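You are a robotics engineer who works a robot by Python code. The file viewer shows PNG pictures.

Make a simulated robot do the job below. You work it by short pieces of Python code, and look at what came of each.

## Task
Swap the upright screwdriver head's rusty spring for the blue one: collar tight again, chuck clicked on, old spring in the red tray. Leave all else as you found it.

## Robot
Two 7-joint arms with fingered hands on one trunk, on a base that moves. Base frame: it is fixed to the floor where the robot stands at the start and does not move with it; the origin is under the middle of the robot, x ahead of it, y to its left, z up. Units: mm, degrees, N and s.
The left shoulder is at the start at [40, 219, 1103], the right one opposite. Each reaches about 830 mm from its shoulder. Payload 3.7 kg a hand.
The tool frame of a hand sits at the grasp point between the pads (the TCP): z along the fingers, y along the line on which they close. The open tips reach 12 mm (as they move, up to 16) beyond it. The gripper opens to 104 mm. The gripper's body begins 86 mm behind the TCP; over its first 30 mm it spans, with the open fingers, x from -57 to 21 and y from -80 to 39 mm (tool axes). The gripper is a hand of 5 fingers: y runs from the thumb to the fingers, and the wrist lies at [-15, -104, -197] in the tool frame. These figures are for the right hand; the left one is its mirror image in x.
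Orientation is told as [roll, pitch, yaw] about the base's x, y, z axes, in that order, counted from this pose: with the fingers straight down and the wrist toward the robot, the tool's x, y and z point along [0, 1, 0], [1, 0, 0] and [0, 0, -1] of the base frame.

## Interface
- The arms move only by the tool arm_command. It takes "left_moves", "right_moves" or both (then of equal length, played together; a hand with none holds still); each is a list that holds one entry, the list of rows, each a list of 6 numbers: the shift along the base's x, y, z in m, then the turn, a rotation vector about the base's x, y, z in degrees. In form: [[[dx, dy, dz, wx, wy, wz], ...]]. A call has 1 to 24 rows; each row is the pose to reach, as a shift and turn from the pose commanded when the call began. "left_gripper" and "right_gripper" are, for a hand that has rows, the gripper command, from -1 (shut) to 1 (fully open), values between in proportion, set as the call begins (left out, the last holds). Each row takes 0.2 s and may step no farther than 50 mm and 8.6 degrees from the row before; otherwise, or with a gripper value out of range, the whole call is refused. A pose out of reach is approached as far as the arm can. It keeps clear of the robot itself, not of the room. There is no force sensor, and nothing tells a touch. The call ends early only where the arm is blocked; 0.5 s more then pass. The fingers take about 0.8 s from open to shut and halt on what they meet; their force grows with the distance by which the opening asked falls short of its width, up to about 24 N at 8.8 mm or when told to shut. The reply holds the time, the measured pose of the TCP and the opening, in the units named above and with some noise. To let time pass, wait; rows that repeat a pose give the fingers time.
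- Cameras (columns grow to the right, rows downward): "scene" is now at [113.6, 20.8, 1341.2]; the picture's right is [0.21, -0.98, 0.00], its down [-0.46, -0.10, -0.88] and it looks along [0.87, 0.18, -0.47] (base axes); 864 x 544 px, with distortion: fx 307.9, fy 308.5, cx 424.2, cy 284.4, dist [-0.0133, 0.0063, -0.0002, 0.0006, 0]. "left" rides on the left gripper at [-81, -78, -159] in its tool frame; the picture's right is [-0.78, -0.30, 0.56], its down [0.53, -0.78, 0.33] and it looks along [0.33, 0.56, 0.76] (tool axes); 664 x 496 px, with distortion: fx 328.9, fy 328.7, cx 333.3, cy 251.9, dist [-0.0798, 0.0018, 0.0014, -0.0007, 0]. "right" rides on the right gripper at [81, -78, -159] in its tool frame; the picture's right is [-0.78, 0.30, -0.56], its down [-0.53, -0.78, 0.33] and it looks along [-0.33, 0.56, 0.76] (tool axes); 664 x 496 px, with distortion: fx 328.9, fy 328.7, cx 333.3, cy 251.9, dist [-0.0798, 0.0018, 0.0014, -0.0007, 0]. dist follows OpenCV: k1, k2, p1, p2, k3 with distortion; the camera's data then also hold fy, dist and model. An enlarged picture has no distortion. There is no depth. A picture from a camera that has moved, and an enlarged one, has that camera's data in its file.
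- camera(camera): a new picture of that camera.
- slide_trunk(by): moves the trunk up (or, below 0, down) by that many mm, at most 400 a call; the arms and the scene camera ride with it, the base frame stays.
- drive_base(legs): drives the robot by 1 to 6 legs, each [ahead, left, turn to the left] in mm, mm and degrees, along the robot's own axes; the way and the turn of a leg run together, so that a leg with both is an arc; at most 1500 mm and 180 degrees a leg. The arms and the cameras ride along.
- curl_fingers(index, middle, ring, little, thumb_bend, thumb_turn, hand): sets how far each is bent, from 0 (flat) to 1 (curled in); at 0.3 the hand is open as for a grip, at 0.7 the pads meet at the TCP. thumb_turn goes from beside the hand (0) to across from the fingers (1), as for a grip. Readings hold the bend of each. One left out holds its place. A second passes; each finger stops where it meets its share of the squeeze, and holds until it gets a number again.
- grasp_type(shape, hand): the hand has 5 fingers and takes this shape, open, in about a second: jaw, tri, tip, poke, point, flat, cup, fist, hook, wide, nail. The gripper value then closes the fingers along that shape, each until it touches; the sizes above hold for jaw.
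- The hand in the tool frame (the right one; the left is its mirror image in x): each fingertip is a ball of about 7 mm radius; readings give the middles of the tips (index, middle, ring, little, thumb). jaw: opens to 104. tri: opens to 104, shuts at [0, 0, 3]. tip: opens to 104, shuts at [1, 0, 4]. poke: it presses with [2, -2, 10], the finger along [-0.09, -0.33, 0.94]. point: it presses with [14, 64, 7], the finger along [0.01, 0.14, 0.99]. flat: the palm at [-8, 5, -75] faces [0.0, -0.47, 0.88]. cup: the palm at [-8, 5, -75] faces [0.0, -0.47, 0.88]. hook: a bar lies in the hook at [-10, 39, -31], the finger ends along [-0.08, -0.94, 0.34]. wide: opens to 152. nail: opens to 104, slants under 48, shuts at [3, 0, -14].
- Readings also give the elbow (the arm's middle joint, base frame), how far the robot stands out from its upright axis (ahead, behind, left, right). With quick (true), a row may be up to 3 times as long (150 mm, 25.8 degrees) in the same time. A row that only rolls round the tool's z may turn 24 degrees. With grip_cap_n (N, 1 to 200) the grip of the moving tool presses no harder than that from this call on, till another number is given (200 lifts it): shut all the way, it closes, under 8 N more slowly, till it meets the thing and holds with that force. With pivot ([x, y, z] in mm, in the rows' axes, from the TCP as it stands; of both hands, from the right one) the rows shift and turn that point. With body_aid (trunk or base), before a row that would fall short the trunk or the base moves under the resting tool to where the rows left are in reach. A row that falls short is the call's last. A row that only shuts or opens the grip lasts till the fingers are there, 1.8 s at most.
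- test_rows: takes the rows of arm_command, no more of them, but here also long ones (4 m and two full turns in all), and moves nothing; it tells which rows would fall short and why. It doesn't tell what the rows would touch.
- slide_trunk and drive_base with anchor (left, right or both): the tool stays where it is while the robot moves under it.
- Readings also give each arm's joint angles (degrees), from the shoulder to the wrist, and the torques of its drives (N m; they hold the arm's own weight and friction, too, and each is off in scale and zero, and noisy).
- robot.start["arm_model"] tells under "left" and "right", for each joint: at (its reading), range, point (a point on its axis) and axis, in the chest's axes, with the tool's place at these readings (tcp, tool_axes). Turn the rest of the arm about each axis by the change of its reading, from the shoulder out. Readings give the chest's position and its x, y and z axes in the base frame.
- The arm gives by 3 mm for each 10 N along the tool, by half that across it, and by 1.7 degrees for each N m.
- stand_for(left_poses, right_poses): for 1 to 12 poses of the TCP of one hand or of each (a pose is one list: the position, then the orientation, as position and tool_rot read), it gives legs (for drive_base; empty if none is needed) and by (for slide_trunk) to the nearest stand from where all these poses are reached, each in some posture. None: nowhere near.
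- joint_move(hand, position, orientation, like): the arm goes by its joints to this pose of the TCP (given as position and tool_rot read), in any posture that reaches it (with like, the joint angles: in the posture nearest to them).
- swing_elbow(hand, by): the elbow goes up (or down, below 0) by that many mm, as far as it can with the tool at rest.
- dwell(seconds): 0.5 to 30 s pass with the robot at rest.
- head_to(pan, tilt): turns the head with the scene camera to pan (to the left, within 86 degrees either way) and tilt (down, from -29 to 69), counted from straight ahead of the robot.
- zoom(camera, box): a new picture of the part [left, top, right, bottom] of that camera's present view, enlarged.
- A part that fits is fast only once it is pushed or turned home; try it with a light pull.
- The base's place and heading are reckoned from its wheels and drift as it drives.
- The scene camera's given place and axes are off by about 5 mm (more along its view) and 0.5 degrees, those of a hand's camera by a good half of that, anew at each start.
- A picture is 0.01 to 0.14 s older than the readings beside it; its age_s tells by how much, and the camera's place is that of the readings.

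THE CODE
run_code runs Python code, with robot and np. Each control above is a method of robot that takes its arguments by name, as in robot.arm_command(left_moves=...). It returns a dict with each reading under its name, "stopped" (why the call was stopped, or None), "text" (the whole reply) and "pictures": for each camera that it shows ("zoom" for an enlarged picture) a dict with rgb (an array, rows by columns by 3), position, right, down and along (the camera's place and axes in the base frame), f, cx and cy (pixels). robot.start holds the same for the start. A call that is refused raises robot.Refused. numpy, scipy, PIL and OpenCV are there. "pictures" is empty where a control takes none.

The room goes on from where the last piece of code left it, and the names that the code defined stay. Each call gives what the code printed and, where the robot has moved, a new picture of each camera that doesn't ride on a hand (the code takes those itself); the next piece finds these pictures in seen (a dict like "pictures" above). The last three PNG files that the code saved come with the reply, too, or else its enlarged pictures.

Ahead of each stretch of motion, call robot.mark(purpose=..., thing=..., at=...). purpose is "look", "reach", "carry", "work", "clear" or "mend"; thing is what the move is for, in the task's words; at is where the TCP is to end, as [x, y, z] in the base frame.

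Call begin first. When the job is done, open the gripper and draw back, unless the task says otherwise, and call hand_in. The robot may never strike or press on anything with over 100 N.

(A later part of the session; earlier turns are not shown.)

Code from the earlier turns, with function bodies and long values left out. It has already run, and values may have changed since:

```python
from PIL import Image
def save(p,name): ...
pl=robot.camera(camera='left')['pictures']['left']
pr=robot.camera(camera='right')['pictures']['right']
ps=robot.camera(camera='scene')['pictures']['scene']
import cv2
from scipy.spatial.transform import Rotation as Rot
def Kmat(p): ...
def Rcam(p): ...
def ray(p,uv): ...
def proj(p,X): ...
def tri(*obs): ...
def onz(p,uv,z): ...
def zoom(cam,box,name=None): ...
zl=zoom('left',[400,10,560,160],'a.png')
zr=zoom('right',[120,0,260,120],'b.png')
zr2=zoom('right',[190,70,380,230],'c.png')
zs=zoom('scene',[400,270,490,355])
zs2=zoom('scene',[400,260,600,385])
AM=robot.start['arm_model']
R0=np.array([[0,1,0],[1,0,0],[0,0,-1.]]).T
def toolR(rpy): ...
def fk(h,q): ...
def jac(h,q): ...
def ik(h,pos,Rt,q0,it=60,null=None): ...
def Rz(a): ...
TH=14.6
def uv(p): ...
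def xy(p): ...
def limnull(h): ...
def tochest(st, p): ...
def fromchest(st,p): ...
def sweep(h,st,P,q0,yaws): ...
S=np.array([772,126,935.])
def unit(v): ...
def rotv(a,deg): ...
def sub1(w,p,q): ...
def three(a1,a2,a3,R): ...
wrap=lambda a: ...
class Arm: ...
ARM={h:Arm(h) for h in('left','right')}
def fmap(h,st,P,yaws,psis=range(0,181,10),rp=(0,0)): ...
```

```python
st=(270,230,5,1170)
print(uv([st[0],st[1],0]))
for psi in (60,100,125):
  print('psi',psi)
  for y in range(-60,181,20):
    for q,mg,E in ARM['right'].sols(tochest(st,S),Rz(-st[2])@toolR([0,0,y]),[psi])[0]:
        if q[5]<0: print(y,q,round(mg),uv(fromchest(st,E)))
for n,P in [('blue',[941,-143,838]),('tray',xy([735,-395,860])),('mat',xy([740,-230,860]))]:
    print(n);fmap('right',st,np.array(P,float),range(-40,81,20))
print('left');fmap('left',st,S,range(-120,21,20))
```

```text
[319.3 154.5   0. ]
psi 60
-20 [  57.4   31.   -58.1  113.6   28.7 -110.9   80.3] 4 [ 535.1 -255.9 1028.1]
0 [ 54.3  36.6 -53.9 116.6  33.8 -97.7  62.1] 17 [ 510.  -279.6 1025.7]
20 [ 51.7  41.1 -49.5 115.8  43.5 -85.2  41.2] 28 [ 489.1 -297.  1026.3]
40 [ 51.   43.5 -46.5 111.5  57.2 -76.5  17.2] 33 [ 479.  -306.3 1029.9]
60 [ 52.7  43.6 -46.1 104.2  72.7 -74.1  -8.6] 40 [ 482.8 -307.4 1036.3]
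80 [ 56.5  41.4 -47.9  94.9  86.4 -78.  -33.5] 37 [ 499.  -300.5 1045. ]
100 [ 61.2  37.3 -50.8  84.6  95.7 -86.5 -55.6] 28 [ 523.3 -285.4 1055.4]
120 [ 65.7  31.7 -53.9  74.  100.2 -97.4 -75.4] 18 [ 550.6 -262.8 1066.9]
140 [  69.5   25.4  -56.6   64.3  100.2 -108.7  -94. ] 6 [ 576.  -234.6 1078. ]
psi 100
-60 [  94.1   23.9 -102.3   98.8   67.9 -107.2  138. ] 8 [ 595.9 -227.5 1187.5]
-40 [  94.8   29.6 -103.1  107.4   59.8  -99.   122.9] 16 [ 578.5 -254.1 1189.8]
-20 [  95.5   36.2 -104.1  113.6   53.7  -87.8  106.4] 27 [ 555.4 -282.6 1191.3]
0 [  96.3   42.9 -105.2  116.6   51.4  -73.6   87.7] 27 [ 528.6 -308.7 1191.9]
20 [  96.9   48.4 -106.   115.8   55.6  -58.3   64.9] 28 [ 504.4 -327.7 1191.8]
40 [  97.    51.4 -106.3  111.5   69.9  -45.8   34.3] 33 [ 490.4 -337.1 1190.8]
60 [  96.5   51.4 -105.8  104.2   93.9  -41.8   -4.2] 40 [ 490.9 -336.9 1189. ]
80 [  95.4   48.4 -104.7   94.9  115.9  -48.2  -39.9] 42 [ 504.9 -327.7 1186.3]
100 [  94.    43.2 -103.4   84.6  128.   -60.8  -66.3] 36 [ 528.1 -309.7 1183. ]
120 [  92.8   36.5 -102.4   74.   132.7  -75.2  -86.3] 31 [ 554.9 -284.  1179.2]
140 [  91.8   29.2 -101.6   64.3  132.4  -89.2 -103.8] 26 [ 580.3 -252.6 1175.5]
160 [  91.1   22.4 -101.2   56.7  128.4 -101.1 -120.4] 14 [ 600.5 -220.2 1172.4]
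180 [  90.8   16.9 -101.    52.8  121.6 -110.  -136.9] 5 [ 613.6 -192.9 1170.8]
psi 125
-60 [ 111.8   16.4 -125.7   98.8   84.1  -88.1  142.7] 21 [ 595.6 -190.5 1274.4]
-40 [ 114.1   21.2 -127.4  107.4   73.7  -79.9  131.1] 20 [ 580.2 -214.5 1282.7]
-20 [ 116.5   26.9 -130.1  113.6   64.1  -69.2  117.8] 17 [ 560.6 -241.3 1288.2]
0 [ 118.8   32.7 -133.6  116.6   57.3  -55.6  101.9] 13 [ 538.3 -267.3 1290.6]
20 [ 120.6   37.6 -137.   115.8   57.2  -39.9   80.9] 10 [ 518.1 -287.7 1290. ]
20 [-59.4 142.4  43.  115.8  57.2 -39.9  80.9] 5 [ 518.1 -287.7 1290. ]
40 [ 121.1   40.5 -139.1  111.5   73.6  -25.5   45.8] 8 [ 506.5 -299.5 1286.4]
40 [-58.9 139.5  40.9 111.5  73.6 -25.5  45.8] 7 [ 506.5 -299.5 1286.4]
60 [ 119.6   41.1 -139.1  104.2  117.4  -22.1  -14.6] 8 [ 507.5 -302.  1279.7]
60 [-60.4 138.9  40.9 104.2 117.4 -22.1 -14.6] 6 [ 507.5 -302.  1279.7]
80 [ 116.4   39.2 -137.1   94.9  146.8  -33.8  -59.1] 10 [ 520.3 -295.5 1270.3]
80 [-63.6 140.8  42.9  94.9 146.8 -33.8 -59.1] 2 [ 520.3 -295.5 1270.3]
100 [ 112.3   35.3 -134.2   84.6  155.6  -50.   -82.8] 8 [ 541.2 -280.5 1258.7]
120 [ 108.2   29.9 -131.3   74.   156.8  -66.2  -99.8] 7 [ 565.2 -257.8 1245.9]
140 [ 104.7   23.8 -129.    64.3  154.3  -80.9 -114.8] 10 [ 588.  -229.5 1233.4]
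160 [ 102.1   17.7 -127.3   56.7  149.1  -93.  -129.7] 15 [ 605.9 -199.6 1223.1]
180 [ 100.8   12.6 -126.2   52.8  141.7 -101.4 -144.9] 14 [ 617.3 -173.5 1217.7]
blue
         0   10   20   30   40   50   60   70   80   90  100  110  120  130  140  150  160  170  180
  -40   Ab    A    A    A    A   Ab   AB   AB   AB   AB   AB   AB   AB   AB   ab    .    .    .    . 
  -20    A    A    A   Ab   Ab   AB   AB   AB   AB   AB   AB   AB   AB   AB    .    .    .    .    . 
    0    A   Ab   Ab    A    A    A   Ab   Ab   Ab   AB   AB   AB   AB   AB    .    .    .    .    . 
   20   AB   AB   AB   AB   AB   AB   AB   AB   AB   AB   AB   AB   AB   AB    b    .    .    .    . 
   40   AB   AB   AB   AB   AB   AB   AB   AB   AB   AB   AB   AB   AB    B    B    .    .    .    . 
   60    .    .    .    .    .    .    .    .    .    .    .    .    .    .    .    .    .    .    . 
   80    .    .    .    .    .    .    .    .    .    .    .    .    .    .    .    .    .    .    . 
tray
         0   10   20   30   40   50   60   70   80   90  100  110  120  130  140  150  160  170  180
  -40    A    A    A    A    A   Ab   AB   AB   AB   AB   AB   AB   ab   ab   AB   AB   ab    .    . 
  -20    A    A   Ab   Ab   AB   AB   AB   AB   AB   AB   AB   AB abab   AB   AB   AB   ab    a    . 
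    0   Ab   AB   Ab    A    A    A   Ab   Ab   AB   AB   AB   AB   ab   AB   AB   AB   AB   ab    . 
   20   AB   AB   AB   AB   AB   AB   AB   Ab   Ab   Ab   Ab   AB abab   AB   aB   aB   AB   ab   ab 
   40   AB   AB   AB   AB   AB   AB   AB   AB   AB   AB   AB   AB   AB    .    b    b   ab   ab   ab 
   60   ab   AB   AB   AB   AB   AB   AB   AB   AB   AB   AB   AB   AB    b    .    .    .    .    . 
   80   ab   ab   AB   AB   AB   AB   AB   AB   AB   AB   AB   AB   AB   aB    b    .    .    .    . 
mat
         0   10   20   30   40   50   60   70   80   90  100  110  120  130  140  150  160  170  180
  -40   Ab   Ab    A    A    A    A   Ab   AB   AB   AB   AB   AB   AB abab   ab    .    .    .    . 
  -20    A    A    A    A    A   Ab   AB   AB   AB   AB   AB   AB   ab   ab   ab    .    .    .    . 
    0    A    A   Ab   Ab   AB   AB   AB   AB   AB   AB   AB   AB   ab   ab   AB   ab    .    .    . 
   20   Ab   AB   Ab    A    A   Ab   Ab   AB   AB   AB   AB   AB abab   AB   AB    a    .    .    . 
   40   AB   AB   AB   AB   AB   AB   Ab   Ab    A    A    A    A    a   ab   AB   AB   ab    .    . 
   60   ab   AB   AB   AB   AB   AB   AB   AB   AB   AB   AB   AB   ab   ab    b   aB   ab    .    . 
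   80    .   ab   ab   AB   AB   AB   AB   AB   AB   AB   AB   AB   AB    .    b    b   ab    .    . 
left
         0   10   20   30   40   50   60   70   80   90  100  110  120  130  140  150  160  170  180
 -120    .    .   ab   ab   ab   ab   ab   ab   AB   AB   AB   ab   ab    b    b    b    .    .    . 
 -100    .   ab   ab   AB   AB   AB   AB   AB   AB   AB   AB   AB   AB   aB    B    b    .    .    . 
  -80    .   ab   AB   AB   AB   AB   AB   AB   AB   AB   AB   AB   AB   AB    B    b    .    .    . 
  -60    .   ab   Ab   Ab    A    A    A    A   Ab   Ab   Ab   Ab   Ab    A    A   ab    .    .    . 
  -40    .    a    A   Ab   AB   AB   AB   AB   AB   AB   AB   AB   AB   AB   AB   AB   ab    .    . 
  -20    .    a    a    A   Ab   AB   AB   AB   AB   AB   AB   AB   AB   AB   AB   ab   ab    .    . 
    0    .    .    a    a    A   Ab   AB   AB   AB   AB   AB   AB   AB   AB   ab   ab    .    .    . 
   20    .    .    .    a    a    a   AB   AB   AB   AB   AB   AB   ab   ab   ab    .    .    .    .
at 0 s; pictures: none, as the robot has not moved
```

```python
st=(262,250,3,1163)
print(uv([st[0],st[1],0]), ARM['right'].d.max())
q0=np.array(robot.start['right_joint angles'])
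for psi in (70,90,110):
  for q,mg,E in ARM['right'].sols(tochest(st,[772,126,1080]),Rz(-st[2])@toolR([0,0,60]),[psi])[0]:
    if q[5]>0: continue
    print(psi,q,mg)
    for s in np.linspace(0,1,7):
        p,R,pts,_=fk('right',q0+(q-q0)*s)
        print('    tcp',uv(fromchest(st,p)),'elbow',uv(fromchest(st,pts[3])),'wrist',uv(fromchest(st,pts[5])))
for n,P in [('blue',[941,-143,838]),('head',S)]:
    print(n);fmap('right',st,np.array(P,float),range(-40,161,20))
```

```text
[316.6 175.9   0. ] 611.3407169759846
70 [ 85.4  46.1 -62.1  96.8  94.  -78.2  -6.7] 36.845560992905035
    tcp [ 684.6  -35.5 1193.4] elbow [ 360.8 -223.  1423.6] wrist [ 579.   -29.6 1390.6]
    tcp [ 668.5 -180.9 1241.6] elbow [ 274.2 -282.  1375. ] wrist [ 539.7 -166.8 1424. ]
    tcp [ 639.  -278.3 1221.5] elbow [ 230.8 -327.4 1291.4] wrist [ 500.6 -281.3 1397.3]
    tcp [ 644.9 -305.5 1160.7] elbow [ 244.4 -356.1 1201.6] wrist [ 507.1 -346.4 1332.1]
    tcp [ 689.8 -262.8 1105.5] elbow [ 309.5 -364.3 1137. ] wrist [ 568.3 -345.4 1274.2]
    tcp [ 743.2 -172.7 1080.7] elbow [ 403.5 -348.3 1119.7] wrist [ 652.9 -276.9 1256.9]
    tcp [ 778.8  -72.6 1080.2] elbow [ 495.1 -306.1 1154.3] wrist [ 716.2 -157.6 1277.4]
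90 [106.2  49.4 -91.5  96.8 107.8 -63.   -9.7] 47.24147171979682
    tcp [ 684.6  -35.5 1193.4] elbow [ 360.8 -223.  1423.6] wrist [ 579.   -29.6 1390.6]
    tcp [ 665.  -188.2 1242. ] elbow [ 262.5 -278.5 1376.5] wrist [ 534.3 -178.1 1423.3]
    tcp [ 635.8 -281.8 1217.6] elbow [ 215.3 -323.1 1290.2] wrist [ 491.1 -297.8 1387.5]
    tcp [ 651.2 -294.4 1156. ] elbow [ 233.9 -353.6 1202.6] wrist [ 505.5 -357.  1313.8]
    tcp [ 703.  -234.5 1108. ] elbow [ 306.2 -365.2 1152. ] wrist [ 578.2 -341.7 1259.6]
    tcp [ 751.  -141.5 1087.2] elbow [ 398.9 -352.8 1160.5] wrist [ 662.7 -263.2 1252.9]
    tcp [ 778.8  -72.6 1080.2] elbow [ 473.2 -313.6 1225. ] wrist [ 716.1 -157.5 1277.5]
110 [ 126.7   45.4 -120.6   96.8  125.2  -49.1  -18. ] 26.400839696282233
    tcp [ 684.6  -35.5 1193.4] elbow [ 360.8 -223.  1423.6] wrist [ 579.   -29.6 1390.6]
    tcp [ 660.  -195.3 1240.2] elbow [ 250.6 -279.6 1372.3] wrist [ 527.4 -194.5 1420.3]
    tcp [ 635.  -278.7 1207.7] elbow [ 205.  -325.3 1276.4] wrist [ 483.9 -319.  1367.6]
    tcp [ 665.1 -265.7 1147.2] elbow [ 238.2 -356.  1188.8] wrist [ 516.2 -363.6 1282.4]
    tcp [ 720.9 -180.2 1109.7] elbow [ 324.6 -365.  1157.6] wrist [ 604.2 -323.  1236.4]
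    tcp [ 757.1  -89.2 1089.8] elbow [ 413.8 -345.9 1199.8] wrist [ 681.4 -233.5 1243.1]
    tcp [ 778.7  -72.6 1080.2] elbow [ 458.  -296.1 1295.7] wrist [ 716.1 -157.5 1277.5]
110 [-53.4 134.6  59.4  96.8 125.2 -49.1 -18. ] 12.379642359163768
    tcp [ 684.6  -35.5 1193.4] elbow [ 360.8 -223.  1423.6] wrist [ 579.   -29.6 1390.6]
    tcp [ 697.1  -33.1 1178.2] elbow [ 384.2 -237.2 1407.6] wrist [ 605.3  -45.9 1381.8]
    tcp [ 711.1  -34.1 1162.4] elbow [ 405.  -250.6 1388.9] wrist [ 631.1  -64.5 1369.2]
    tcp [ 726.6  -38.5 1145.4] elbow [ 423.  -263.3 1367.9] wrist [ 655.7  -85.1 1352.4]
    tcp [ 743.5  -46.3 1126.3] elbow [ 438.  -275.1 1345. ] wrist [ 678.6 -107.7 1331.5]
    tcp [ 761.1  -57.6 1104.6] elbow [ 449.7 -286.1 1320.7] wrist [ 699.  -131.9 1306.4]
    tcp [ 778.7  -72.6 1080. ] elbow [ 458.1 -296.1 1295.5] wrist [ 716.1 -157.5 1277.3]
blue
         0   10   20   30   40   50   60   70   80   90  100  110  120  130  140  150  160  170  180
  -40   Ab    A    A    A    A   Ab   AB   AB   AB   AB   AB   AB   AB   AB   ab    .    .    .    . 
  -20    A    A    A   Ab   AB   AB   AB   AB   AB   AB   AB   AB   AB   AB   ab    .    .    .    . 
    0    A   Ab   Ab   Ab    A    A    A    A    A   Ab   Ab   Ab    A    A    a    .    .    .    . 
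   20   AB   AB   AB   AB   AB   AB   AB   AB   AB   AB   AB   AB   AB   AB    b    .    .    .    . 
   40    .    .    .    .    .    .    .    .    .    .    .    .    .    .    .    .    .    .    . 
   60    .    .    .    .    .    .    .    .    .    .    .    .    .    .    .    .    .    .    . 
   80    .    .    .    .    .    .    .    .    .    .    .    .    .    .    .    .    .    .    . 
  100    .    .    .    .    .    .    .    .    .    .    .    .    .    .    .    .    .    .    . 
  120    .    .    .    .    .    .    .    .    .    .    .    .    .    .    .    .    .    .    . 
  140    .    .    .    .    .    .    .    .    .    .    .    .    .    .    .    .    .    .    . 
  160    .    .    .    .    .    .    .    .    .    .    .    .    .    .    .    .    .    .    . 
head
         0   10   20   30   40   50   60   70   80   90  100  110  120  130  140  150  160  170  180
  -40    .    .    .    .    .    .    .    .   ab   AB   AB   AB   AB   AB   ab    .    .    .    . 
  -20   ab    a    .    .    a   ab   ab   AB   AB   AB   AB   AB   AB   AB   ab    .    .    .    . 
    0    a    a    a    a   Ab   AB   AB   AB   AB   AB   AB   AB ABab   AB   ab    .    .    .    . 
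   20    a    A   Ab   AB   AB   AB   AB   AB   AB   AB   AB   AB ABab abab    .    .    .    .    . 
   40   ab   Ab   Ab    A    A   Ab   Ab   AB   AB   AB   AB   AB ABab abab    .    .    .    .    . 
   60   ab   ab   AB   AB   AB   Ab   Ab   Ab   Ab   Ab   Ab   Ab ABab abab    .    .    .    .    . 
   80    .   ab   ab   AB   AB   AB   AB   AB   AB   AB   AB   AB   AB abab    .    .    .    .    . 
  100    .    .   ab   ab   AB   AB   AB   AB   AB   AB   AB   AB   AB   aB    .    .    .    .    . 
  120    .    .    .    .   ab   AB   AB   AB   AB   AB   AB   AB   AB   aB    b    .    .    .    . 
  140    .    .    .    .    .    .   ab   AB   AB   AB   AB   AB   AB   aB    b    .    .    .    . 
  160    .    .    .    .    .    .    .    .   ab   ab   AB   AB   AB   AB   ab    .    .    .    .
at 0 s; pictures: none, as the robot has not moved
```

```python
robot.mark(purpose='reach',thing='screwdriver head',at=[680,114,1192])
r=robot.drive_base(legs=[[277,246,0]]);print(r['stopped'])
r=robot.slide_trunk(by=60);print(r['stopped'])
r=robot.head_to(pan=-20,tilt=45);print(r['text'])
```

```text
None
None
clock: 5.5
left_position: [723.7, 569.6, 1181.5]
left_tool_rot: [0.0, 0.2, -0.1]
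left_gripper_width: 103.7
left_shape: jaw
left_bend: [0.3, 0.3, 0.3, 0.3, 0.3, 0.97]
left_fingertips: [[-6.0, 57.9, 3.0], [10.5, 59.2, 3.8], [27.7, 60.2, -0.6], [42.8, 57.1, -19.2], [0.3, -59.5, 2.8]]
left_joint angles: [89.1, 62.2, -43.3, 108.5, 77.6, -106.4, 37.7]
left_joint torques: [11.42, -0.26, 4.69, 0.05, -0.48, 0.68, -0.03]
left_elbow: [476.5, 742.2, 1176.8]
right_position: [682.4, 116.0, 1192.3]
right_tool_rot: [0.0, 0.1, -0.1]
right_gripper_width: 103.8
right_shape: jaw
right_bend: [0.3, 0.3, 0.3, 0.3, 0.3, 0.97]
right_fingertips: [[6.2, 57.8, 3.6], [-11.5, 58.9, 3.6], [-28.3, 59.0, 0.3], [-43.4, 57.0, -19.3], [-0.2, -58.6, 1.9]]
right_joint angles: [-15.5, 146.7, 48.9, 117.2, 112.1, -61.8, 67.0]
right_joint torques: [7.77, 2.35, 2.75, -4.77, -0.69, 0.21, 0.07]
right_elbow: [401.4, -133.9, 1424.7]
trunk travel left (down, up): [-401.0, 71.0]
robot x, y, heading: [280.0, 251.2, -0.3]
stands out: [523.0, 344.0, 571.0, 455.0]
chest position: [279.2, 249.0, 1163.2]
chest axes: [[1.0, -0.0017, -0.0013], [0.0017, 1.0, -0.0009], [0.0013, 0.0009, 1.0]]
head pan, tilt: [-19.9, 45.0]
at 5 s; pictures: scene
```

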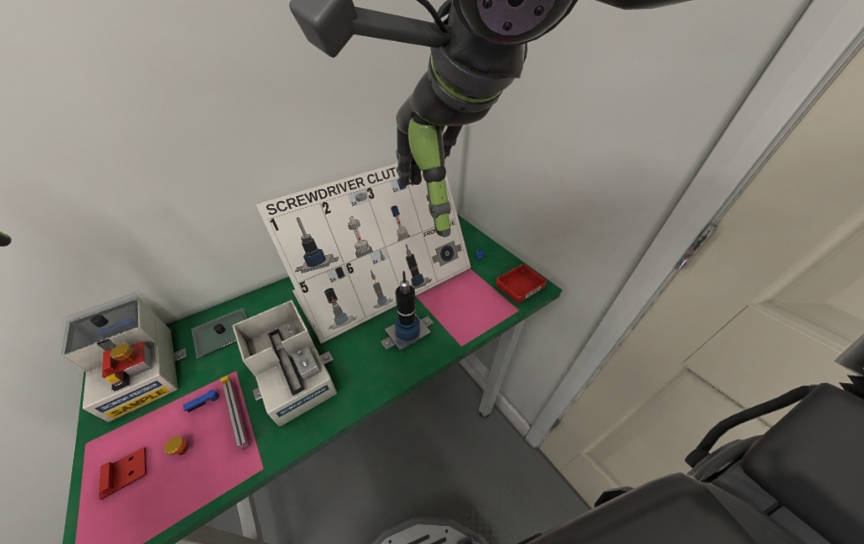

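```python
def cam(c,name=None):
    p=robot.camera(camera=c)['pictures'][c]
    if name: save(p,name)
    return p
def zat(c,X,half,name=None,base=None):
    b=base or cam(c);u,v=proj(b,X);H,W=b['rgb'].shape[:2];hw=half*W/H
    u=np.clip(u,hw,W-hw);v=np.clip(v,half,H-half)
    return zoom(c,[u-hw,v-half,u+hw,v+half],name)
s1=cam('scene');r1=cam('right','c.png')
zs1=zat('scene',[772,126,910],45,'a.png',s1)
zr1=zat('right',[772,126,920],60,'b.png',r1)
print({k:v for k,v in zs1.items() if k!='rgb'});print({k:v for k,v in zr1.items() if k!='rgb'})
```

```text
{'position': array([ 376.8,  220.5, 1374.3]), 'right': array([-0.3, -0.9,  0. ]), 'down': array([-0.7,  0.2, -0.7]), 'along': array([ 0.7, -0.2, -0.7]), 'f': 1857.0, 'cx': 575.4, 'cy': 147.7, 'age_s': 0.048}
{'position': array([ 603.8,  197. , 1351.3]), 'right': array([ 0.3, -0.8,  0.6]), 'down': array([-0.8, -0.5, -0.3]), 'along': array([ 0.6, -0.3, -0.8]), 'f': 1310.6, 'cx': 740.8, 'cy': 100.7, 'age_s': 0.044}
at 5 s; pictures: c.png, a.png, b.png
```

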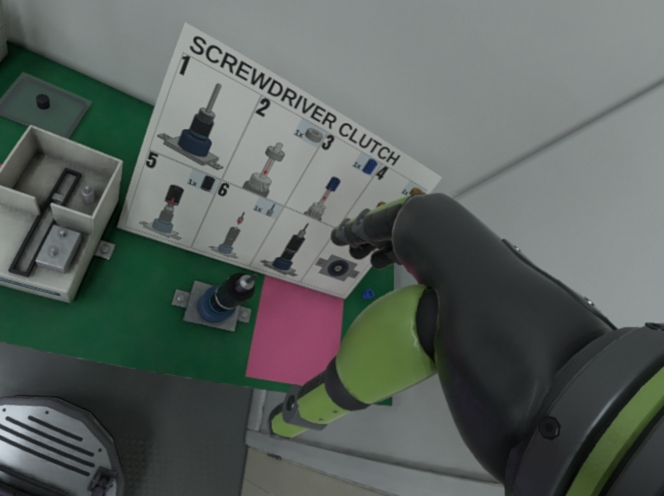

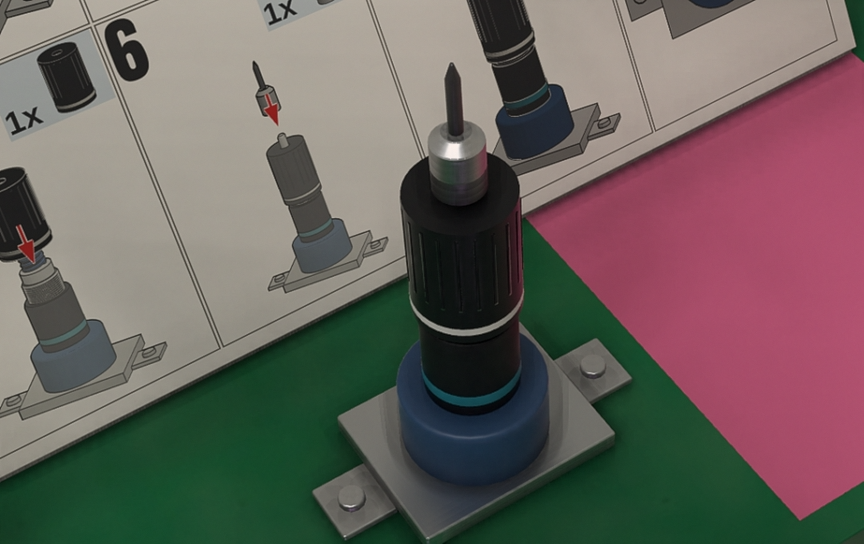

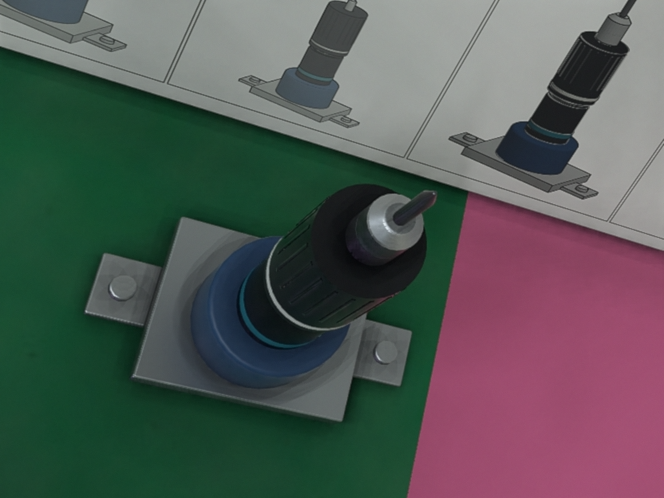

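```python
from scipy.optimize import least_squares
OBS=[]
def add(c,p,ep,sig=1.2,**pts):
    for n,u in pts.items(): OBS.append((c,p,ep,n,np.array(u,float),sig))
add('left',zl,0,tip=(166,92),bL=(201,439),bR=(336,295),mFL=(524,324),pBL=(178,400),pFL=(256,443),pFR=(364,330),tLB=(176,447),tRF=(366,291))
add('right',zr,0,tip=(405,7),bL=(194,309),bR=(422,431),pBL=(247,281),pFL=(200,364),pFR=(380,458),tLB=(180,287),tRF=(434,461))
add('right',zr2,0,mFL=(94,251),mFR=(371,380),spr=(484,180),tBR=(572,68))
add('scene',zs,0,tip=(413,51),bL=(278,436),bR=(523,429),pBL=(304,386),pFL=(311,481),pFR=(505,475),tLB=(255,425),tRF=(549,451))
add('scene',zs2,0,mFL=(319,444),mFR=(621,434),spr=(590,214),tBR=(591,93))
add('scene',zs1,1,tip=(451,62),bL=(351,496),bR=(592,365),mFL=(801,520),pBL=(338,416),pFR=(615,434),tLB=(313,490),tRF=(632,376))
add('right',zr1,1,tip=(436,193),bL=(122,288),bR=(385,352),pBL=(182,217),pFL=(133,376),pFR=(343,420),tLB=(104,253),tRF=(401,386))
CAL={c:np.zeros(6) for c in('scene','left','right')};PTS={};ODO=np.zeros(3)
def fix(c,p,cal=None,odo=None):
    cal=CAL[c] if cal is None else cal
    R=Rcam(p);U,_,Vt=np.linalg.svd(R);R=U@Vt
    pos=np.array(p['position'])+R.T@cal[:3];R=Rot.from_rotvec(np.radians(cal[3:])).as_matrix()@R
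    if odo is not None:
        pos=Rz(odo[2])@pos+[odo[0],odo[1],0];R=R@Rz(odo[2]).T
    q=dict(p);q.update(position=pos,right=R[0],down=R[1],along=R[2]);return q
def ba(verbose=True):
    global ODO
    names=sorted({o[3] for o in OBS});cs=['scene','left','right']
    pics=[];
    for o in OBS:
        if not any(o[1] is p for p in pics):pics.append(o[1])
    pid=[[i for i,p in enumerate(pics) if p is o[1]][0] for o in OBS]
    for n in names:
        if n not in PTS: PTS[n]=tri(*[(fix(o[0],o[1]),o[4]) for o in OBS if o[3]==n])[0]
    x0=np.r_[np.concatenate([CAL[c] for c in cs]),ODO,np.concatenate([PTS[n] for n in names]),np.zeros(6*len(pics))]
    k=21+3*len(names)
    def res(x):
        cal={c:x[6*i:6*i+6] for i,c in enumerate(cs)};P=dict(zip(names,x[21:k].reshape(-1,3)));nz=x[k:].reshape(-1,6);r=[];F={}
        for (c,p,ep,n,u,sg),i in zip(OBS,pid):
            if i not in F:F[i]=fix(c,p,cal[c]+nz[i],x[18:21] if ep==0 else None)
            r.append((proj(F[i],P[n])-u)/sg)
        r.append(cal['scene']/[4,4,6,.4,.4,.4]);r.append(cal['left']/[2,2,3,.25,.25,.25]);r.append(cal['right']/[2,2,3,.25,.25,.25])
        r.append(x[18:21]/[8,8,.5]);r.append((nz/[.3,.3,.3,.05,.05,.05]).ravel())
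        for a,b in [('bL','bR'),('pBL','pFL'),('pFL','pFR'),('tLB','tRF'),('mFL','mFR')]:
            r.append([(P[a][2]-P[b][2])/.1])
        r.append(((P['bL']+P['bR'])/2-P['tip'])[:2]/.5)
        return np.concatenate(r)
    s=least_squares(res,x0,loss='soft_l1',f_scale=2);x=s.x
    for i,c in enumerate(cs):CAL[c]=x[6*i:6*i+6]
    ODO=x[18:21];PTS.update(zip(names,x[21:k].reshape(-1,3)))
    sd=np.sqrt(np.diag(np.linalg.inv(s.jac.T@s.jac)))
    if verbose:
        with np.printoptions(precision=2):
            print('cost',s.cost,len(OBS),CAL,ODO)
        for i,n in enumerate(names):print(n,PTS[n],sd[21+3*i:24+3*i])
        rr=s.fun[:2*len(OBS)].reshape(-1,2)
        print([(o[0],o[3],r_.round(1)) for o,r_ in zip(OBS,rr) if np.abs(r_).max()>2])
ba()
```

```text
cost 10.638552705014611 49 {'scene': array([-3.91,  0.59, -2.44,  0.09,  0.37,  0.08]), 'left': array([ 0.71, -0.39, -0.66, -0.03,  0.02, -0.19]), 'right': array([ 0.29, -0.73,  1.14, -0.16, -0.13,  0.05])} [-1.72  0.77 -0.14]
bL [755.6 174.1 826.4] [2.5 1.9 4.6]
bR [781.7  74.  826.4] [2.6 2.4 4.6]
mFL [695.6  27.7 821.5] [2.3 2.6 4.6]
mFR [ 739.7 -140.5  821.5] [3.  3.8 4.6]
pBL [789.8 170.  827.8] [2.7 2.  4.5]
pFL [728.7 154.3 827.8] [2.3 2.  4.5]
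pFR [748.6  77.7 827.8] [2.5 2.4 4.5]
spr [ 941.7 -140.3  844.3] [14.1  5.  10.3]
tBR [1181.  -168.5  821.6] [33.7  7.8 18.3]
tLB [764.7 186.2 823.4] [2.6 1.9 4.6]
tRF [773.4  61.5 823.4] [2.6 2.5 4.6]
tip [ 768.7  123.9 1006.2] [2.5 2.1 3.3]
[]
at 5 s; pictures: none, as the robot has not moved
```

```python
f=fix('scene',s1)
for px in [(527,443),(541,449),(588,505)]: print(uv(onz(f,px,0)))
st=(279.2,249,-0.1,1163.2)
P=[769,124,1055]
cands=[(q,mg,E) for q,mg,E in ARM['right'].sols(tochest(st,P),Rz(-st[2])@toolR([0,0,65]),[85])[0] if q[5]<0 and q[1]<90]
print(cands,uv(fromchest(st,cands[0][2])))
q=cands[0][0];q0=np.array(r['right_joint angles'])
print(min(uv(fromchest(st,fk('right',q0+(q-q0)*s)[2][3]))[1] for s in np.linspace(0,1,21)))
```

```text
[ 540.4 -474.6    0. ]
[ 491.7 -504.6    0. ]
[ 264.6 -498.2    0. ]
[(array([ 96.7,  47.1, -82.9,  98.2, 105. , -65.2, -14.1]), np.float64(45.76451874970084), array([ 267.5, -439. ,   29.8]))] [ 480.3 -321.9 1193. ]
-369.0223317183706
at 5 s; pictures: none, as the robot has not moved
```

```python
robot.mark(purpose='reach',thing='chuck',at=P)
r=robot.joint_move(hand='right',position=P,orientation=[0,0,65],like=[float(a) for a in q]);print(r['stopped'])
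r=robot.grasp_type(shape='tri',hand='right');print(r['text'])
r2=cam('right','a.png');zr2b=zat('right',[769,124,920],100,'b.png',r2)
```

```text
None
clock: 11.4
left_position: [725.3, 569.3, 1181.6]
left_tool_rot: [0.0, 0.2, -0.1]
left_gripper_width: 103.7
left_shape: jaw
left_bend: [0.3, 0.3, 0.3, 0.3, 0.3, 0.97]
left_fingertips: [[-6.0, 57.9, 3.0], [10.5, 59.2, 3.8], [27.7, 60.2, -0.6], [42.8, 57.1, -19.2], [0.3, -59.5, 2.8]]
left_joint angles: [90.0, 62.3, -44.0, 108.4, 77.9, -106.3, 37.8]
left_joint torques: [11.63, -0.46, 4.67, -0.02, -0.47, 0.63, 0.01]
left_elbow: [476.5, 742.2, 1176.8]
right_position: [767.7, 124.0, 1054.1]
right_tool_rot: [0.2, 0.1, 64.7]
right_gripper_width: 102.2
right_shape: tri
right_bend: [0.31, 0.3, 0.92, 0.92, 0.3, 0.97]
right_fingertips: [[8.8, 58.1, 3.3], [-8.6, 59.3, 4.1], [-24.8, -7.6, -50.7], [-36.2, -9.4, -55.9], [-0.2, -58.6, 1.9]]
right_joint angles: [94.6, 47.0, -79.4, 98.3, 103.5, -67.2, -13.2]
right_joint torques: [14.04, -0.59, 6.12, -0.03, 0.07, 0.64, 0.04]
right_elbow: [543.2, -192.1, 1182.2]
trunk travel left (down, up): [-401.0, 71.0]
robot x, y, heading: [280.0, 251.2, -0.3]
stands out: [559.0, 344.0, 571.0, 508.0]
chest position: [278.5, 248.9, 1161.9]
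chest axes: [[1.0, -0.0017, -0.0021], [0.0017, 1.0, -0.0005], [0.0021, 0.0005, 1.0]]
head pan, tilt: [-19.9, 45.0]
at 11 s; pictures: scene, a.png, b.png
```

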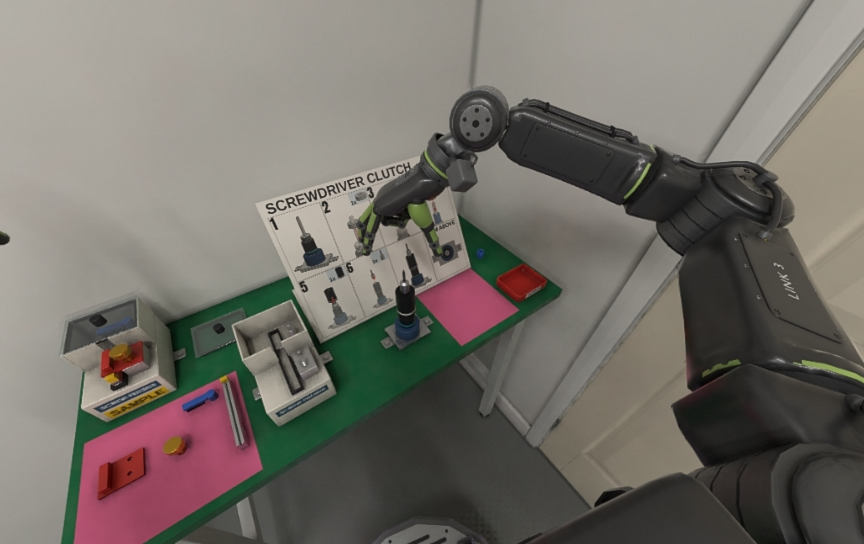

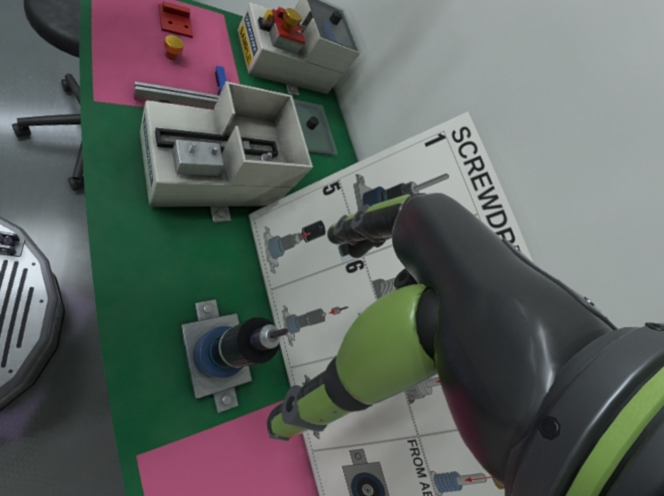

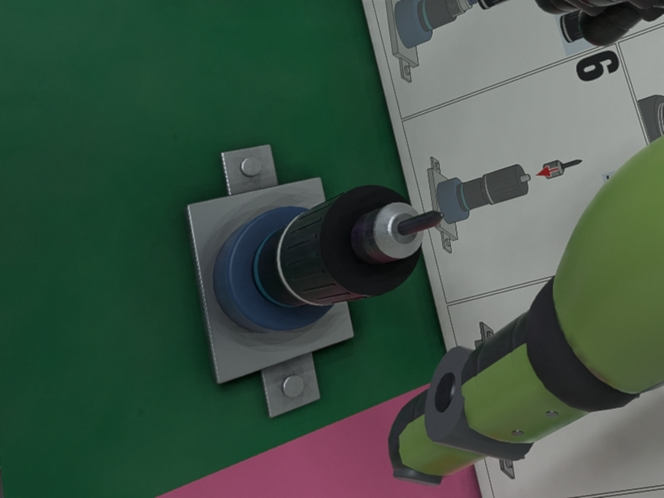

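```python
add('right',zr2b,1,tip=(441,214),bL=(251,166),bR=(293,386),pBL=(320,177),pFL=(189,204),pFR=(220,383),tLB=(270,145),tRF=(271,417))
ba()
def overlay(c,p,circles,name,pts=(),scale=1):
    f=fix(c,p);im=np.ascontiguousarray(p['rgb']).copy()
    if scale!=1: im=cv2.resize(im,None,fx=scale,fy=scale,interpolation=cv2.INTER_CUBIC)
    for (x,y,z,rad) in circles:
        a=np.linspace(0,2*np.pi,48,endpoint=False)
        for u in proj(f,np.c_[x+rad*np.cos(a),y+rad*np.sin(a),np.full(48,z)]):
            cv2.circle(im,(int(round(((u[0]+.5)*scale-.5)*8)),int(round(((u[1]+.5)*scale-.5)*8))),6,(255,255,0),-1,cv2.LINE_AA,3)
    for X in pts:
        u=(proj(f,X)+.5)*scale-.5;cv2.drawMarker(im,(int(round(u[0])),int(round(u[1]))),(255,0,0),cv2.MARKER_CROSS,10,1)
    Image.fromarray(im).save(name)
def hz(c,p,px,A):
    o,v=ray(fix(c,p),px);t=((np.array(A[:2])-o[:2])@v[:2])/(v[:2]@v[:2]);X=o+v*t
    return X[2],np.cross(np.r_[unit(v[:2]),0],np.r_[X[:2]-A[:2],0])[2]
A=PTS['tip'][:2].copy()
for n,px in [('collar top',(461,193)),('chuck bit base',(456,133)),('chuck shoulder',(457,146))]: print(n,hz('scene',zs1,px,A))
print(hz('scene',zs1,(401,193),A),hz('scene',zs1,(520,193),A),hz('scene',zs1,(428,146),A),hz('scene',zs1,(486,146),A))
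C=[(*A,950,19),(*A,974,9),(*A,952,9),(*A,900,19),(*A,895,19)]
zs1b=zat('scene',[*A,950],42)
overlay('scene',zs1b,C,'a.png',[PTS['tip']]);overlay('right',zr2b,C,'b.png',[PTS['tip']],scale=1.5)
```

```text
cost 12.714911944494162 57 {'scene': array([-2.73,  0.62, -2.7 ,  0.11,  0.34,  0.04]), 'left': array([ 0.86, -0.75, -0.15, -0.07,  0.02, -0.2 ]), 'right': array([ 1.57, -0.26,  2.03, -0.13, -0.14,  0.  ])} [-3.66  0.29 -0.17]
bL [756.6 172.5 823.9] [0.8 0.7 3.1]
bR [782.7  71.8 823.9] [0.9 0.9 3.1]
mFL [696.2  25.5 819. ] [1.3 1.1 3.3]
mFR [ 740.2 -143.7  819. ] [2.1 1.9 3.3]
pBL [791.  168.3 825.1] [1.  0.8 3.1]
pFL [729.8 152.7 825.1] [0.8 0.7 3.1]
pFR [749.7  75.6 825.1] [0.9 0.8 3.1]
spr [ 944.2 -143.9  841.2] [13.5  3.4  9.7]
tBR [1187.3 -173.   817.1] [32.6  6.3 17.6]
tLB [765.8 184.5 820.8] [0.9 0.8 3.1]
tRF [774.4  59.3 820.8] [1.  0.9 3.1]
tip [ 769.7  122.  1004.5] [0.8 0.7 2.4]
[]
collar top (np.float64(948.2653862260277), np.float64(-0.06842663315352271))
chuck bit base (np.float64(975.0572437571316), np.float64(0.23274366846615946))
chuck shoulder (np.float64(969.4025076453022), np.float64(0.19480142795012081))
(np.float64(951.0438492477381), np.float64(18.78231071699897)) (np.float64(947.3205020601288), np.float64(-18.763354159855954)) (np.float64(970.4464092910753), np.float64(9.100791750443694)) (np.float64(968.7456956153155), np.float64(-8.747538475603584))
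at 11 s; pictures: a.png, b.png
```

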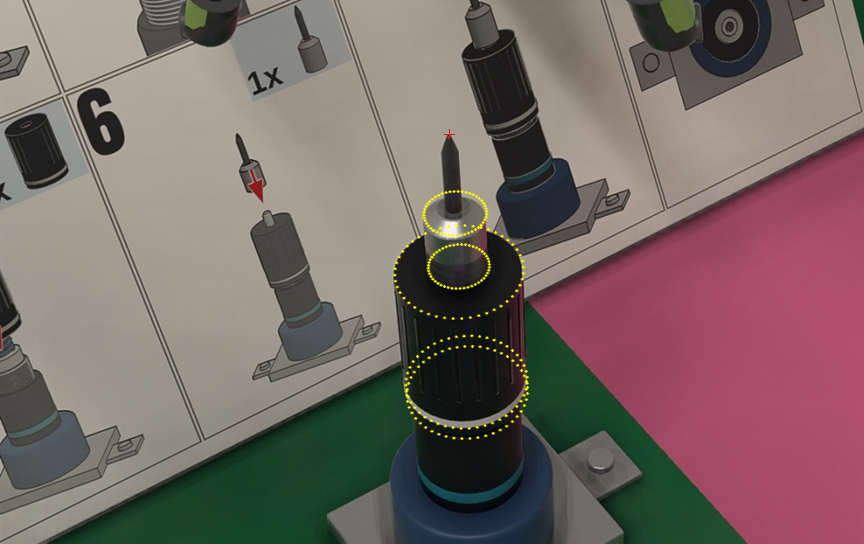

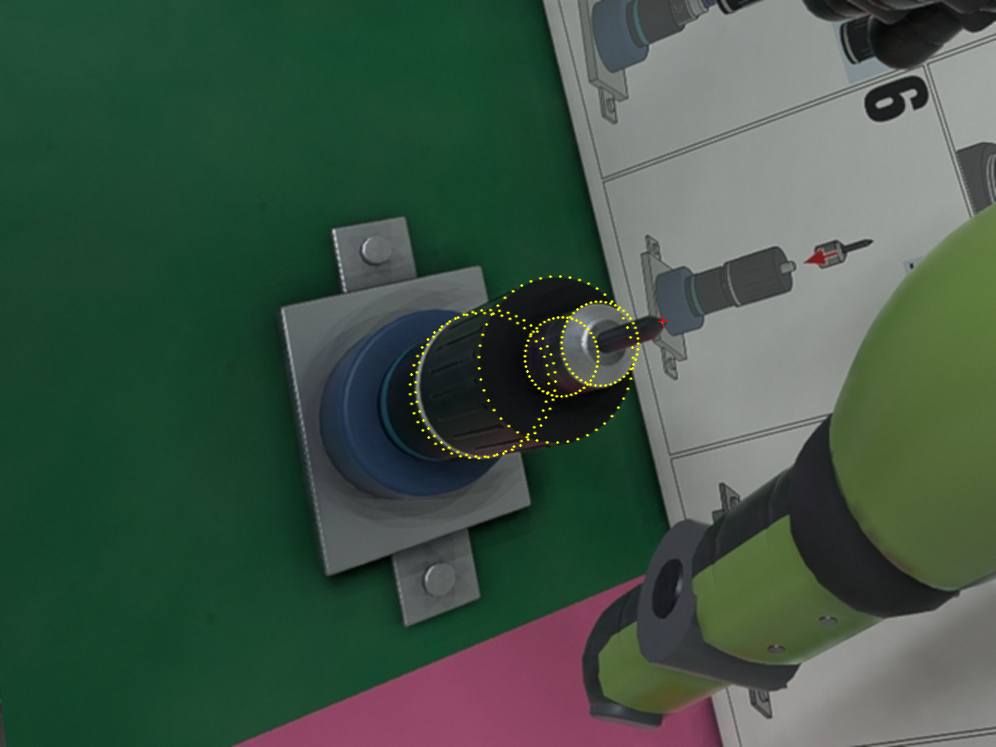

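```python
CMD={'right':[np.array([769,124,1055.]),toolR([0,0,65])],'left':None}
LAST={}
def rows_for(h,wps,step=30,astep=8.4,ease=True):
    p0,Rr0=CMD[h];rows=[];p,R=p0,Rr0
    for w in wps:
        q=np.array(w[0],float);Rq=R if w[1] is None else (toolR(w[1]) if np.ndim(w[1])==1 else w[1])
        st_=w[2] if len(w)>2 and w[2] else step;as_=w[3] if len(w)>3 else astep
        rv=Rot.from_matrix(Rq@R.T).as_rotvec()
        n=max(1,int(np.ceil(max(np.linalg.norm(q-p)/st_,np.degrees(np.linalg.norm(rv))/as_)-1e-6)))
        for i in range(1,n+1):
            s=i/n;Ri=Rot.from_rotvec(rv*s).as_matrix()@R
            rows.append([float(a) for a in np.r_[(p+(q-p)*s-p0)/1000,np.degrees(Rot.from_matrix(Ri@Rr0.T).as_rotvec())]])
        p,R=q,Rq
    return rows,[p,R]
def brief(r,h):
    print(h,'t',r['clock'],'stop',r['stopped'],'pos',r[h+'_position'],'rot',r[h+'_tool_rot'],'w',r[h+'_gripper_width'],'| cmd',CMD[h][0])
    print('   q',r[h+'_joint angles'],'tq',r[h+'_joint torques'],'elbow uv',uv(r[h+'_elbow']))
def go(h,wps,grip=None,show=True,**kw):
    rows,end=rows_for(h,wps,**{k:kw.pop(k) for k in('step','astep') if k in kw})
    a={h+'_moves':[rows]}
    if grip is not None:a[h+'_gripper']=float(grip)
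    r=robot.arm_command(**a,**kw);CMD[h]=end;LAST['r']=r
    if show:brief(r,h)
    if r['stopped']:print(r['text'])
    return r
def gw(w): return 2*w/104-1
A=PTS['tip'][:2].copy()
r=go('right',[([*A,1030],None,25),([*A,975],None,20)],grip=gw(48))
print(r['right_fingertips'],list(r['pictures'].keys()))
r3=cam('right');zr3=zat('right',[*A,930],110,'b.png',r3);zs3=zat('scene',[*A,960],42,'a.png')
print(robot.camera(camera='right')['text'])
```

```text
right t 12.9 stop None pos [769.4, 120.4, 973.5] rot [0.1, 0.1, 64.7] w 46.6 | cmd [769.7 122.  975. ]
   q [86.4, 48.8, -83.3, 100.8, 97.6, -58.4, -15.2] tq [13.87, 0.49, 6.25, 0.72, 0.06, 0.62, 0.12] elbow uv [ 473.  -327.1 1150.8]
[[9.2, 29.4, 4.3], [-8.2, 30.2, 3.6], [-24.6, -6.5, -55.0], [-36.1, -7.4, -62.2], [0.3, -30.2, 3.0]] []
taken
at 13 s; pictures: scene, b.png, a.png
```

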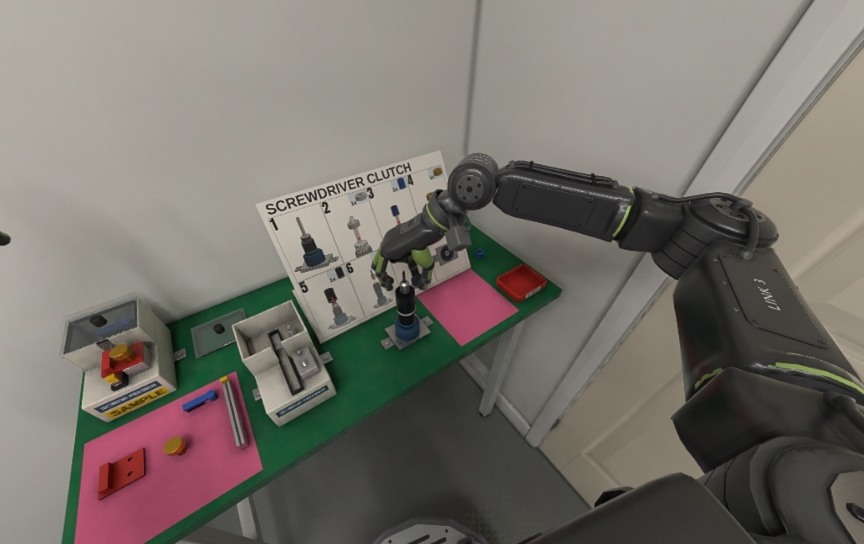

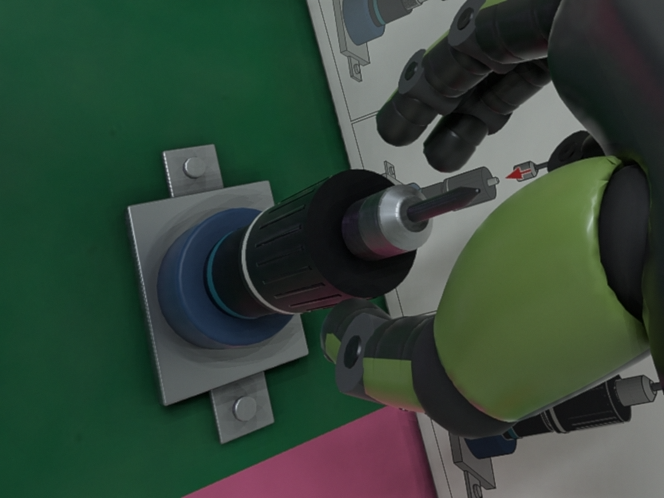

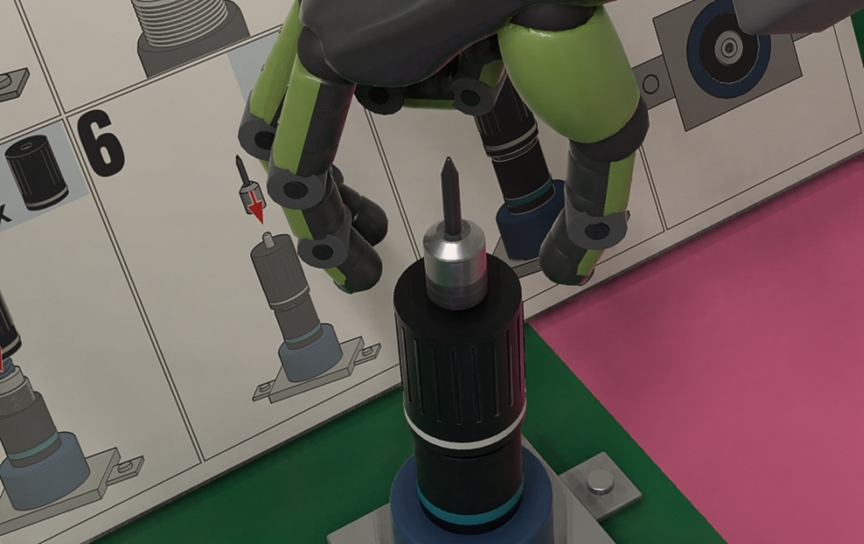

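```python
add('right',zr3,1,tip=(480,191),bL=(195,167),bR=(246,408),pBL=(268,181),pFL=(129,206),pFR=(166,405),tLB=(213,144),tRF=(221,443))
add('scene',zs3,1,tip=(449,156),bR=(600,481),tRF=(642,493))
ba()
def tips(r,h):
    R=toolR(r[h+'_tool_rot']);return np.array(r[h+'_position'])+np.array(r[h+'_fingertips'])@R.T
def ov2(c,p,circles,balls,name,scale=1,pts=()):
    overlay(c,p,circles,name,pts,scale);im=np.array(Image.open(name));f=fix(c,p)
    for B in balls:
        u=(proj(f,B)+.5)*scale-.5;d=(B-f['position'])@f['along']
        cv2.circle(im,(int(round(u[0])),int(round(u[1]))),int(round(7*f['f']/d*scale)),(0,255,255),1,cv2.LINE_AA)
    Image.fromarray(im).save(name)
A=PTS['tip'][:2].copy();T=tips(r,'right')[[0,1,4]]
C=[(*A,949,18.8),(*A,970,9),(*A,951,9)]
ov2('scene',zs3,C,T,'a.png');ov2('right',zr3,C,T,'b.png',1.5)
print(r3['position'],zr3['position'], np.array(r['right_position'])+toolR(r['right_tool_rot'])@[81,-78,-159])
for i in range(4):
    k=robot.camera(camera='right');print(k['pictures']['right']['position'],list(k.keys()))
```

```text
cost 16.887938952974586 68 {'scene': array([-3.28,  0.74, -2.47,  0.11,  0.33,  0.05]), 'left': array([ 0.79, -0.71, -0.15, -0.04,  0.03, -0.21]), 'right': array([ 1.16, -0.76,  1.77, -0.1 , -0.14,  0.02])} [-3.33  0.48 -0.17]
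bL [756.6 173.  824. ] [0.7 0.7 2.6]
bR [782.6  72.5 824. ] [0.8 0.8 2.6]
mFL [696.1  26.1 819.3] [1.3 1.  2.9]
mFR [ 740.1 -142.9  819.3] [2.1 1.6 2.9]
pBL [790.8 168.9 825.4] [0.8 0.7 2.6]
pFL [729.7 153.3 825.3] [0.7 0.7 2.6]
pFR [749.6  76.2 825.3] [0.8 0.7 2.6]
spr [ 943.4 -143.   841.7] [13.1  3.1  9.2]
tBR [1184.4 -171.8  818.5] [30.9  5.9 16.6]
tLB [765.5 185.1 821.2] [0.8 0.7 2.6]
tRF [774.1  60.  821.2] [0.8 0.8 2.6]
tip [ 769.6  122.6 1004.6] [0.7 0.7 2.1]
[]
[ 662.8   85.2 1132.9] [ 662.8   85.2 1132.9] [ 663.2   84.6 1132.8]
[ 662.8   85.2 1132.9] ['stopped', 'text', 'taken', 'pictures']
[ 662.8   85.2 1132.9] ['stopped', 'text', 'taken', 'pictures']
[ 662.8   85.2 1132.9] ['stopped', 'text', 'taken', 'pictures']
[ 662.8   85.2 1132.9] ['stopped', 'text', 'taken', 'pictures']
at 13 s; pictures: a.png, b.png
```

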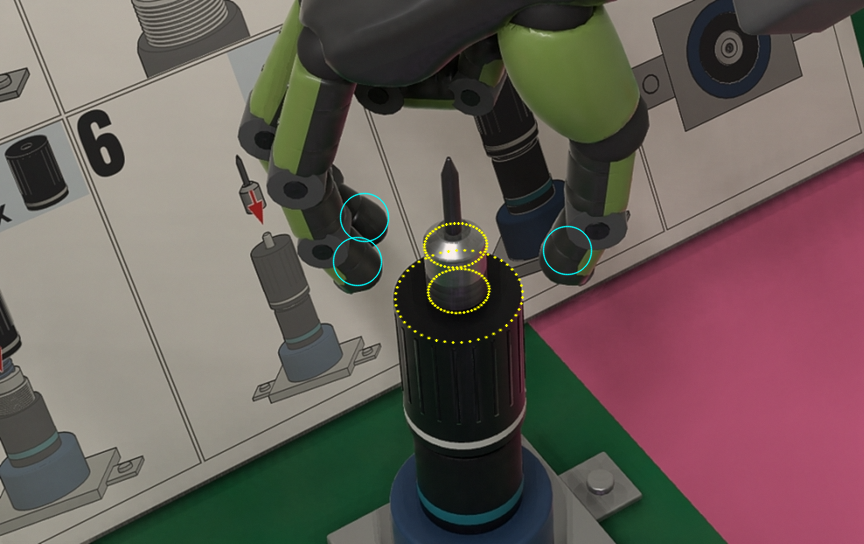

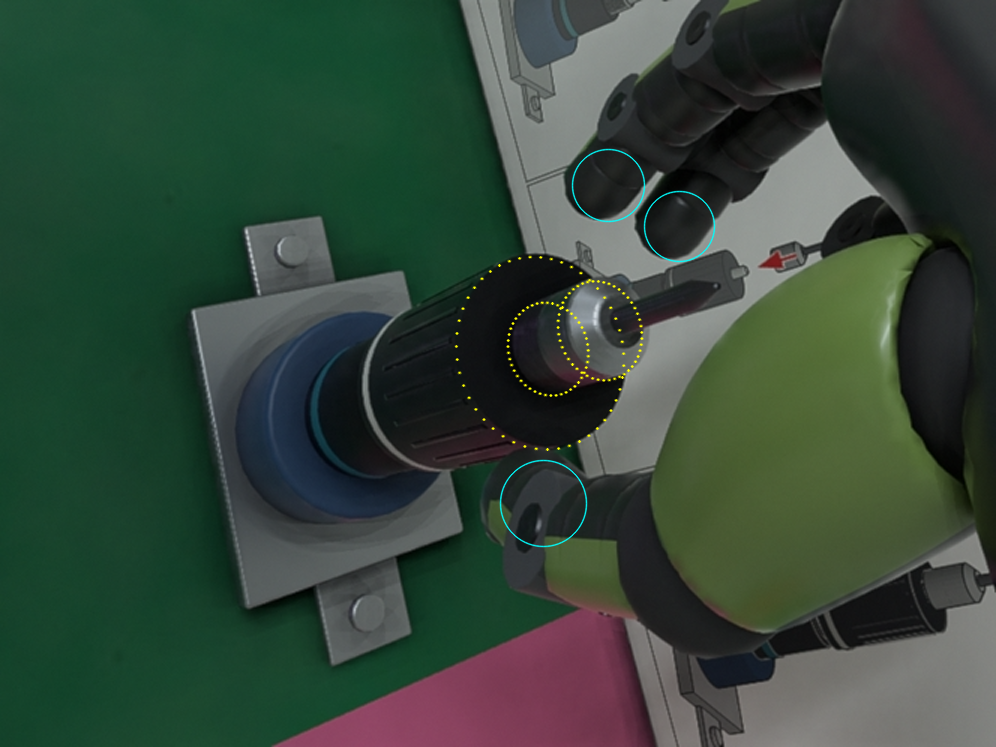

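```python
def campose(h,p):
    # tool pose from the hand camera's given pose
    return np.array(p['position'])-Rcam(p).T@RC[h]@PC[h], Rcam(p).T@RC[h]
RC={};PC={}
for h,p in(('right',pr),('left',pl)):
    sgn=1 if h=='right' else -1
    PC[h]=np.array([81*sgn,-78,-159.])
    R=Rcam(p)@toolR(robot.start[h+'_tool_rot']);U,_,Vt=np.linalg.svd(R);RC[h]=U@Vt
def rpy(R): return Rot.from_matrix(R@R0.T).as_euler('xyz',degrees=True)
for p in (r1,r2,r3): a,b=campose('right',p);print(a,rpy(b))
r=go('right',[([769.6,122.6,966],None,9)])
r=go('right',[([769.6,122.6,966],None)],grip=-1)
print(r['right_fingertips'],r['right_bend'])
r4=cam('right');print(campose('right',r4)[0])
HB=[225,215,385,335]
ch_on=zoom('right',HB,'b.png');zs4=zat('scene',[*A,960],42,'a.png')
```

```text
[ 681.2  115.6 1192.2] [-0.   0.1 -0.3]
[ 768.1  122.8 1055.6] [ 0.2  0.1 64.6]
[769.  121.2 973.7] [ 0.1  0.  64.7]
right t 13.7 stop None pos [770.0, 122.0, 967.1] rot [0.2, 0.1, 64.7] w 47.8 | cmd [769.6 122.6 966. ]
   q [85.5, 48.6, -83.5, 100.7, 97.0, -57.7, -15.4] tq [13.74, 0.11, 6.2, 0.67, 0.05, 0.71, 0.06] elbow uv [ 474.  -323.4 1147.3]
right t 16.0 stop None pos [769.5, 122.2, 966.9] rot [0.2, 0.1, 64.8] w 9.1 | cmd [769.6 122.6 966. ]
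   q [85.4, 48.7, -83.5, 100.7, 97.0, -57.6, -15.5] tq [14.78, 0.17, 7.03, -0.12, -0.07, 0.71, 0.0] elbow uv [ 472.  -326.7 1147.1]
[[7.8, 9.5, 3.9], [-10.5, 11.9, 4.2], [-25.7, -6.5, -59.0], [-36.3, -7.2, -66.5], [0.4, -12.1, 1.6]] [0.67, 0.66, 0.98, 0.99, 0.66, 1.0]
[768.6 121.5 964.9]
at 16 s; pictures: scene, b.png, a.png
```

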